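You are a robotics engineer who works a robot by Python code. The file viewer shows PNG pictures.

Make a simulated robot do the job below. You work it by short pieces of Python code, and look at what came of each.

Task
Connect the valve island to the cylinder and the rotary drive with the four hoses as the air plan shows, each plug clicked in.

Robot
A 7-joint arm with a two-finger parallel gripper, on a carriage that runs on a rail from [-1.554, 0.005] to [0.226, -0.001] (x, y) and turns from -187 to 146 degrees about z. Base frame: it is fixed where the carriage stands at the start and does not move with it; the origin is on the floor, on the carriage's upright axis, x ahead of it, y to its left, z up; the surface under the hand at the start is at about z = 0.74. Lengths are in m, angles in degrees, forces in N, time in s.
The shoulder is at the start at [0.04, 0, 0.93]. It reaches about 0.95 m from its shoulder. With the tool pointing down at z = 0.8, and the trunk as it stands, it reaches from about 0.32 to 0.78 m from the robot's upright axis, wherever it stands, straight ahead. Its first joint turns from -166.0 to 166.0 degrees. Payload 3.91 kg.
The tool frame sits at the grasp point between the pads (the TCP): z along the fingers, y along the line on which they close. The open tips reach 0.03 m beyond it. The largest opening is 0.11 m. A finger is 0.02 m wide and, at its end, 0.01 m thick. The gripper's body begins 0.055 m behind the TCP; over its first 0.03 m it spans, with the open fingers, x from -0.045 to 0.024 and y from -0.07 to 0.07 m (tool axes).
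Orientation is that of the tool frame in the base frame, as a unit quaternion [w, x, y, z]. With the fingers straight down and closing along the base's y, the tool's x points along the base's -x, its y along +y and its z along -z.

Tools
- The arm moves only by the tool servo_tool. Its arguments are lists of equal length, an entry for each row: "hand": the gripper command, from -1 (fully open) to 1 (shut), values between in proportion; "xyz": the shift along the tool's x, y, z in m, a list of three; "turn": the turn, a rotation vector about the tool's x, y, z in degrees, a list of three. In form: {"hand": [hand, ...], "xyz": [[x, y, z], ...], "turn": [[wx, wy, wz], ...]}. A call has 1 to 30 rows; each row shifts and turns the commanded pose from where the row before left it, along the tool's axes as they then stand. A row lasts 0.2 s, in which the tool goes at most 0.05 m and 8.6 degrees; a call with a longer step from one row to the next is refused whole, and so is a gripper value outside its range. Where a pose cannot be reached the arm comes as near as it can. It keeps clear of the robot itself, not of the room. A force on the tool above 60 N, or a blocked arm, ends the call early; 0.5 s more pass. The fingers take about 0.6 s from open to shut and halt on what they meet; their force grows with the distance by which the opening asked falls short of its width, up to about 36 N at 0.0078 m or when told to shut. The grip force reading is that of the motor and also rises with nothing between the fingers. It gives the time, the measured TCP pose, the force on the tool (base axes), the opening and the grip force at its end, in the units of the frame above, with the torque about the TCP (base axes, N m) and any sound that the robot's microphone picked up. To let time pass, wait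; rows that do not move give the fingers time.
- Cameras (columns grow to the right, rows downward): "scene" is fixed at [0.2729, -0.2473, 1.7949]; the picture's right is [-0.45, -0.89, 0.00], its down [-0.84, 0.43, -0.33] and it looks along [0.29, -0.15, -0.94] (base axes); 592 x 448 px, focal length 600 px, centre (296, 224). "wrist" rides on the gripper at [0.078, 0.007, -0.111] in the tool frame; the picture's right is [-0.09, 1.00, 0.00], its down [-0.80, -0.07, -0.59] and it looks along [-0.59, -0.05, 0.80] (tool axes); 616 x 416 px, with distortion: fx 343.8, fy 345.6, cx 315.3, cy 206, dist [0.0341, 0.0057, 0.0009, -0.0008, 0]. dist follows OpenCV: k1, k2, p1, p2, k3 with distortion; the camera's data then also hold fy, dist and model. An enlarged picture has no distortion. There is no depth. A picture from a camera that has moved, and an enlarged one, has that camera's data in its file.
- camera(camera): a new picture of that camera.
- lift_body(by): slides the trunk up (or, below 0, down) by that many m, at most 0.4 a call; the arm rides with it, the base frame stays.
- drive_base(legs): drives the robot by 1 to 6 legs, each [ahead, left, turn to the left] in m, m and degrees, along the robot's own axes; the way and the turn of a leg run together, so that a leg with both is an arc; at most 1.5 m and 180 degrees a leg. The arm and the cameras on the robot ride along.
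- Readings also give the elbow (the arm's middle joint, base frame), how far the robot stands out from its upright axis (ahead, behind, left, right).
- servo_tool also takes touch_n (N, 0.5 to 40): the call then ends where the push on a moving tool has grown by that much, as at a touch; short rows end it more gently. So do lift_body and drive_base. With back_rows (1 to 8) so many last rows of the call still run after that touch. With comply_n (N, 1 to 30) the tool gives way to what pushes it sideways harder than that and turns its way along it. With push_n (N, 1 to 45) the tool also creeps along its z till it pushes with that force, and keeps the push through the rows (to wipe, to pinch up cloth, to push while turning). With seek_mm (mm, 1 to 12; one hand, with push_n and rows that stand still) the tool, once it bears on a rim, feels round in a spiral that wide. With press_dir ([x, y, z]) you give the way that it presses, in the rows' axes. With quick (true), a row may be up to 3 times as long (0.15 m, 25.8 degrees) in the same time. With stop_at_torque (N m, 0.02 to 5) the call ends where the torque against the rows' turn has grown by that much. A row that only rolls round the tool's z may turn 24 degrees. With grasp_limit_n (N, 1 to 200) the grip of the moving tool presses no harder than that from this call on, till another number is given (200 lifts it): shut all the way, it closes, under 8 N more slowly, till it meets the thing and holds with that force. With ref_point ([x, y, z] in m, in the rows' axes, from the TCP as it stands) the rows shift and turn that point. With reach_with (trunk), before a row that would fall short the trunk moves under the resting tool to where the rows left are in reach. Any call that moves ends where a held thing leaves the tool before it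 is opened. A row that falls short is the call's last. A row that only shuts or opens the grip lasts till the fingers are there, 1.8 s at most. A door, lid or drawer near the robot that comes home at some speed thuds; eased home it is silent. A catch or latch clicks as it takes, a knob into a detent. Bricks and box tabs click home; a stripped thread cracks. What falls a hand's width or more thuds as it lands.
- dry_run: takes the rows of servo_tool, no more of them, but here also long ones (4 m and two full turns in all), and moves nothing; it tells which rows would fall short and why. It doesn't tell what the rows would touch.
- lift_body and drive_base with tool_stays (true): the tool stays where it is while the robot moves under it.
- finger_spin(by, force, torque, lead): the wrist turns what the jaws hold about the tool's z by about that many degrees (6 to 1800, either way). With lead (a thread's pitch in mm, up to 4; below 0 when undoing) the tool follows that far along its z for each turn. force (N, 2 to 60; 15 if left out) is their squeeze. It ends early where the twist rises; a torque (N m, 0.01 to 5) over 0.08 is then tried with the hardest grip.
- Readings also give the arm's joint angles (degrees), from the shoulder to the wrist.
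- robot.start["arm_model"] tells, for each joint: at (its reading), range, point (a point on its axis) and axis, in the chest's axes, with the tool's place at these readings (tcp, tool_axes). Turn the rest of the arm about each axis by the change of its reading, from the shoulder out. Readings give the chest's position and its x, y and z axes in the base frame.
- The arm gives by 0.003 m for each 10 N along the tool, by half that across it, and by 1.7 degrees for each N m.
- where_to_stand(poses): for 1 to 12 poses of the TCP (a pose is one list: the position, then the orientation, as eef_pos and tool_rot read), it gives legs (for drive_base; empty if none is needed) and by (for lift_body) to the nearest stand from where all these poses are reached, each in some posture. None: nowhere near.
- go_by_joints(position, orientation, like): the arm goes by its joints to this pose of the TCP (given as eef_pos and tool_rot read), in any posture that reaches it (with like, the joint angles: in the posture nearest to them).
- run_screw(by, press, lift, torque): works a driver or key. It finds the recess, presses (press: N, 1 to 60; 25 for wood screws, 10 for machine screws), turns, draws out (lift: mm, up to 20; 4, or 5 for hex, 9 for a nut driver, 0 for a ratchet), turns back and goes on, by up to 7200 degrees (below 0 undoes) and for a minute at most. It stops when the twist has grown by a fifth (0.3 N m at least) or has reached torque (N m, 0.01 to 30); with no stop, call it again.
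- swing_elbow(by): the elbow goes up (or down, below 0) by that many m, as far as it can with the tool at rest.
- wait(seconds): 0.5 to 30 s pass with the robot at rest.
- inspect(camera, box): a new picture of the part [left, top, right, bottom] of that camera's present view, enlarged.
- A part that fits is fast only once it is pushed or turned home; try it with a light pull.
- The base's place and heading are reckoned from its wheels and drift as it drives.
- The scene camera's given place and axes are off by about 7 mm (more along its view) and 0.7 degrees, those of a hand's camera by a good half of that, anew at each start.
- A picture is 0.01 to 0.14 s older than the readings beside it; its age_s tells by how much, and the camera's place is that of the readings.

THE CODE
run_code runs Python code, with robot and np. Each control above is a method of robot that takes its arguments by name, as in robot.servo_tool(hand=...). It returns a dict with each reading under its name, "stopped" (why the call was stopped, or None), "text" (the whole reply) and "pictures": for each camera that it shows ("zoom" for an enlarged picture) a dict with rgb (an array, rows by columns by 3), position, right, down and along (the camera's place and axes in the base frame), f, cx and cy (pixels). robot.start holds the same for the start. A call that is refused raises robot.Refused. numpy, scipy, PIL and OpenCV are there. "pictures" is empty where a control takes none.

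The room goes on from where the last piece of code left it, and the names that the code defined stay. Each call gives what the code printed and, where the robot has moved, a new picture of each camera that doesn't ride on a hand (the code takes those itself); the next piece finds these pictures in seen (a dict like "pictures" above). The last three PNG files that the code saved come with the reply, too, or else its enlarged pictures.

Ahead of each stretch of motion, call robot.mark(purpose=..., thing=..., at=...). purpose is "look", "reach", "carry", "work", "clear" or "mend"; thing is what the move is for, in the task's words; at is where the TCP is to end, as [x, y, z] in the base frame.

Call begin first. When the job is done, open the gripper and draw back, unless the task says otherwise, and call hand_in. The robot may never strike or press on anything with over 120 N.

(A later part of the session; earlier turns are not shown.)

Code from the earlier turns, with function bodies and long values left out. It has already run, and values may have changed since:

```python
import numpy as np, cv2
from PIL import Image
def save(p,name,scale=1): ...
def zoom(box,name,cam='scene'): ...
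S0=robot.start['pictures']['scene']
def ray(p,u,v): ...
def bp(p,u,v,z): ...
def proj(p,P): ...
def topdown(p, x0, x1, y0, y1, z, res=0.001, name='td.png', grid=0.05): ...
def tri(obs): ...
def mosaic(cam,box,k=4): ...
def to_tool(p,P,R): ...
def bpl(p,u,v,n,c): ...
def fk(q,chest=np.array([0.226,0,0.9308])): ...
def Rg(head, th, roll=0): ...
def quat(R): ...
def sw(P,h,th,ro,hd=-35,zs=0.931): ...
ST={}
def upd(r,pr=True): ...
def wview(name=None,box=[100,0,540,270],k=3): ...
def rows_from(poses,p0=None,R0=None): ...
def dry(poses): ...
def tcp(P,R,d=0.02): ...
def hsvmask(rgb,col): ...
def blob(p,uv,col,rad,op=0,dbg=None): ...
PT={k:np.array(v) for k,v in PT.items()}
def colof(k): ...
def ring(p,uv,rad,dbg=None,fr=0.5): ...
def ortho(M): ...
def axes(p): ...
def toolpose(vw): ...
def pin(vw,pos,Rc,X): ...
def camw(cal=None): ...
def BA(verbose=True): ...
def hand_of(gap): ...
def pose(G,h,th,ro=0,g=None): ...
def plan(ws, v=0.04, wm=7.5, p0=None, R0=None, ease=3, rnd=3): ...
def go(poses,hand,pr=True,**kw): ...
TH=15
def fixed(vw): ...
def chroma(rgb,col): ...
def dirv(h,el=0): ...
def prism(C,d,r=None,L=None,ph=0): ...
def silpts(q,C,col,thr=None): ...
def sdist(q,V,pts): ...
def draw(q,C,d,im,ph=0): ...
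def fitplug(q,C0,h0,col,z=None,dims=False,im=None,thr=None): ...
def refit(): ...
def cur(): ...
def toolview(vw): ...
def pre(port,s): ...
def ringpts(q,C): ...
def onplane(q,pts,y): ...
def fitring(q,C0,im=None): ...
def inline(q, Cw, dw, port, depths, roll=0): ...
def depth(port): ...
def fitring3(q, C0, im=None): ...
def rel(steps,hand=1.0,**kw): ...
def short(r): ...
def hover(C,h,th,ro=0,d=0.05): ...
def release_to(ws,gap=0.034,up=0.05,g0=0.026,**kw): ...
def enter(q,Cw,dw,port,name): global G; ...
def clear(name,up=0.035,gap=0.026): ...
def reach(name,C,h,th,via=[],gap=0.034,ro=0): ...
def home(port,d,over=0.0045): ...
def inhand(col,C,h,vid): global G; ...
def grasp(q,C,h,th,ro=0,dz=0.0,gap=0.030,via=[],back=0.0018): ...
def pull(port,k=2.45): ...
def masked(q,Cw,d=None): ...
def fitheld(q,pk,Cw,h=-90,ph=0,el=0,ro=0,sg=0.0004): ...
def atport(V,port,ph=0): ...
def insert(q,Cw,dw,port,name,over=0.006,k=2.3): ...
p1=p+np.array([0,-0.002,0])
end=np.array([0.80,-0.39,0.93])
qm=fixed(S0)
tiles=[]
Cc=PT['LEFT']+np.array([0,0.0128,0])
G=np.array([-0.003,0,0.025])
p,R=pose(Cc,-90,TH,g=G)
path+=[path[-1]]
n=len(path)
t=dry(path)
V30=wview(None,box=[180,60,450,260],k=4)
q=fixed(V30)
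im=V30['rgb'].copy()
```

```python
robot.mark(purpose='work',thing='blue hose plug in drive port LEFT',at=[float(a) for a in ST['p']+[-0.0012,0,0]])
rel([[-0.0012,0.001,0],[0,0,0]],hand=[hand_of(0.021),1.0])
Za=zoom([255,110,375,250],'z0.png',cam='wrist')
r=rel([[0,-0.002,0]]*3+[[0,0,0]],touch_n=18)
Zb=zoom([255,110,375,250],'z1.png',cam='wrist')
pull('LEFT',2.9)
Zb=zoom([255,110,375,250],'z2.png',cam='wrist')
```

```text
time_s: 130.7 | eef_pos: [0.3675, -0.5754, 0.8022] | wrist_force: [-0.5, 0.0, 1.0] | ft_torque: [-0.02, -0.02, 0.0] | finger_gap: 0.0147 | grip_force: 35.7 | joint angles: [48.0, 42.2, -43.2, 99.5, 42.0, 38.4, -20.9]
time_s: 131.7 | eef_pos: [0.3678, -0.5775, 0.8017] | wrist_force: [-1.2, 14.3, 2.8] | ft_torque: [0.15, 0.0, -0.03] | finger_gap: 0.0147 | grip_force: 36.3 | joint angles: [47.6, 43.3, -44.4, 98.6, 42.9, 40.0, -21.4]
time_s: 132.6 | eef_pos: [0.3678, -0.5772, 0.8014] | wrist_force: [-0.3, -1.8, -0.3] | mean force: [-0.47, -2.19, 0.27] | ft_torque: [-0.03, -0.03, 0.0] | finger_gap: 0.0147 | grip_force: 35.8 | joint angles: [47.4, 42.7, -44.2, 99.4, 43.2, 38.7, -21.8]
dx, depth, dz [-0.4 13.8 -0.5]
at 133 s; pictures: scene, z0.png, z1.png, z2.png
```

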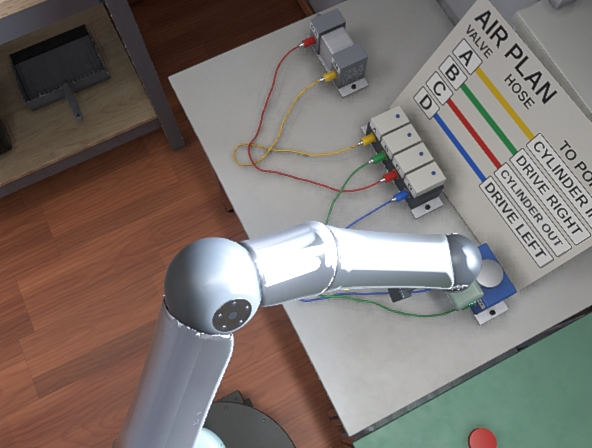

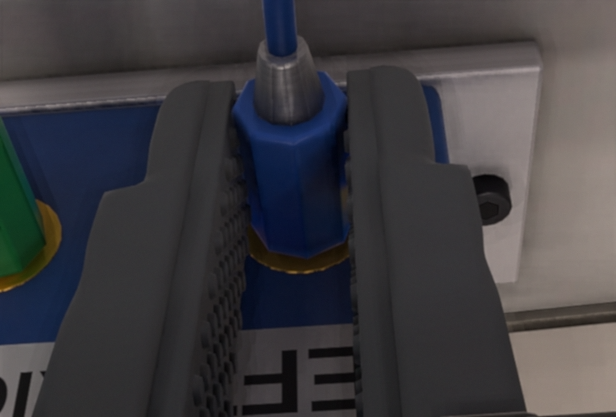

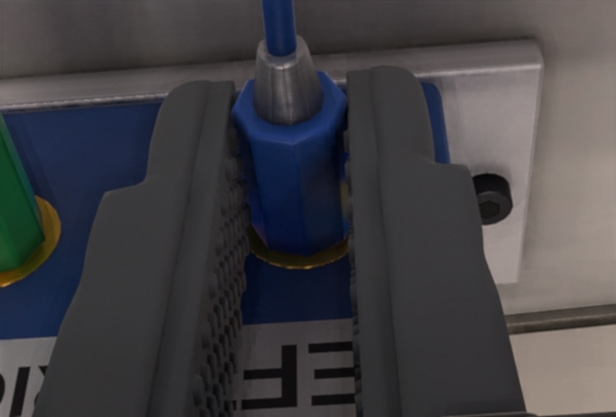

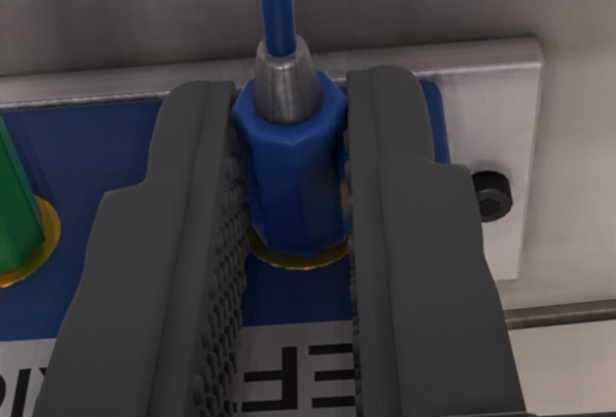

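```python
ST['p'],ST['R']=cur(); p,R=ST['p'],ST['R']
p1=p+np.array([0,-0.0006,0]); end=np.array([0.47,-0.44,0.96])
path=[(p1,R),(p1,R)]+plan([(p1-0.08*R[:,2],R),(end,R)],p0=p1,R0=R,v=0.035,ease=3); n=len(path)
print(dry(path))
robot.mark(purpose='clear',thing='blue hose plug in drive port LEFT',at=[float(a) for a in end])
short(go(path,[hand_of(0.027)]*6+list(np.linspace(hand_of(0.04),-1,n-6)),pr=False))
tiles=[]
for k in ['A','B','C','D','IN','OUT','LEFT','RIGHT']:
    u,v=proj(qm,PT[k]+[0,0.01,0])[0]; u=int(u); v=int(v)
    z=robot.inspect(camera='scene',box=[max(0,u-40),max(0,v-30),max(0,u-40)+80,max(0,v-30)+60])['pictures']['zoom']; qz=fixed(z)
    xs=PT[k][0]+np.linspace(0.016,-0.016,256); ys=PT[k][1]+np.linspace(0.038,-0.01,384); X,Y=np.meshgrid(xs,ys,indexing='ij')
    uv=proj(qz,np.c_[X.ravel(),Y.ravel(),np.full(X.size,PT[k][2])]).astype(np.float32)
    im=cv2.remap(z['rgb'],uv[:,0].reshape(X.shape),uv[:,1].reshape(X.shape),cv2.INTER_CUBIC)
    cv2.putText(im,k,(5,20),0,0.6,(255,255,255),2); tiles.append(im)
Image.fromarray(np.hstack([np.vstack(tiles[:4]),np.vstack(tiles[4:])])).save('z0.png')
```

```text
every row is in reach
rows 12 miss mm [-0.4  0.4  0.9] deg [-0.06 -0.18  0.03] stopped None
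time_s: 135.9 | eef_pos: [0.4696, -0.4396, 0.9609] | wrist_force: [-0.2, -0.1, -0.3] | ft_torque: [-0.04, 0.01, 0.01] | finger_gap: 0.1101 | grip_force: 0.0 | joint angles: [6.0, 20.6, -67.9, 109.0, 18.7, 49.4, 9.1]
at 136 s; pictures: scene, z0.png
```

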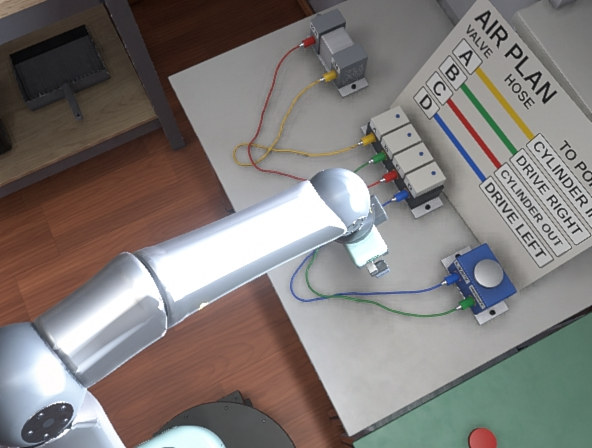

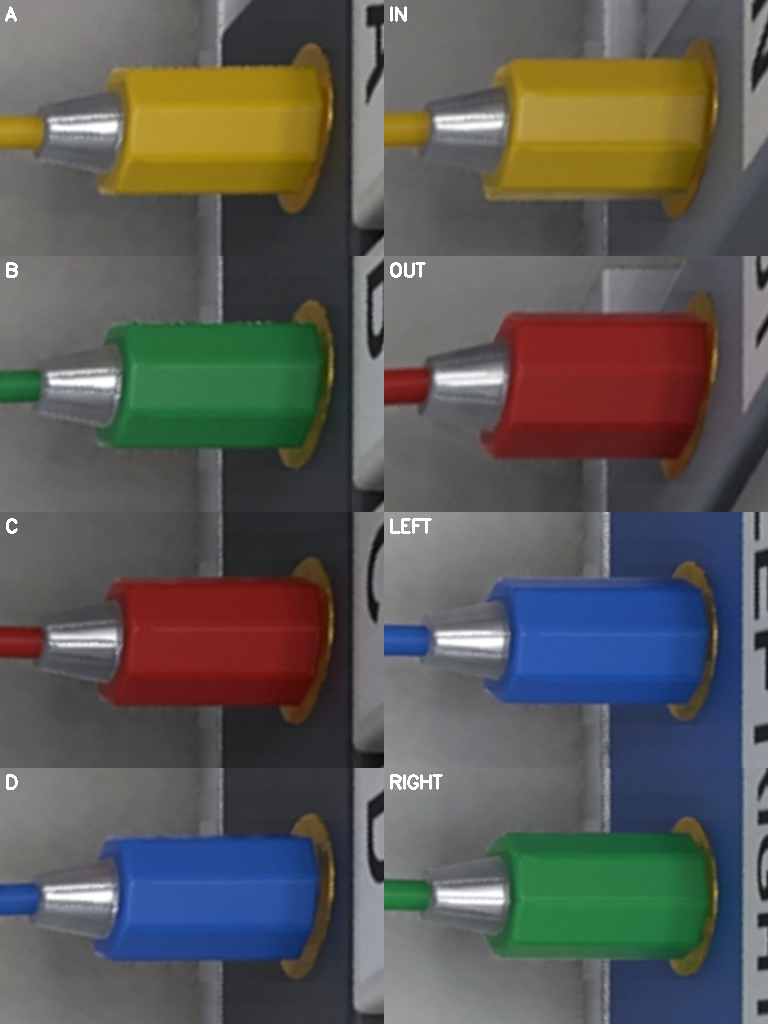

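Request:
hand_in()

```text
Handed in.
```

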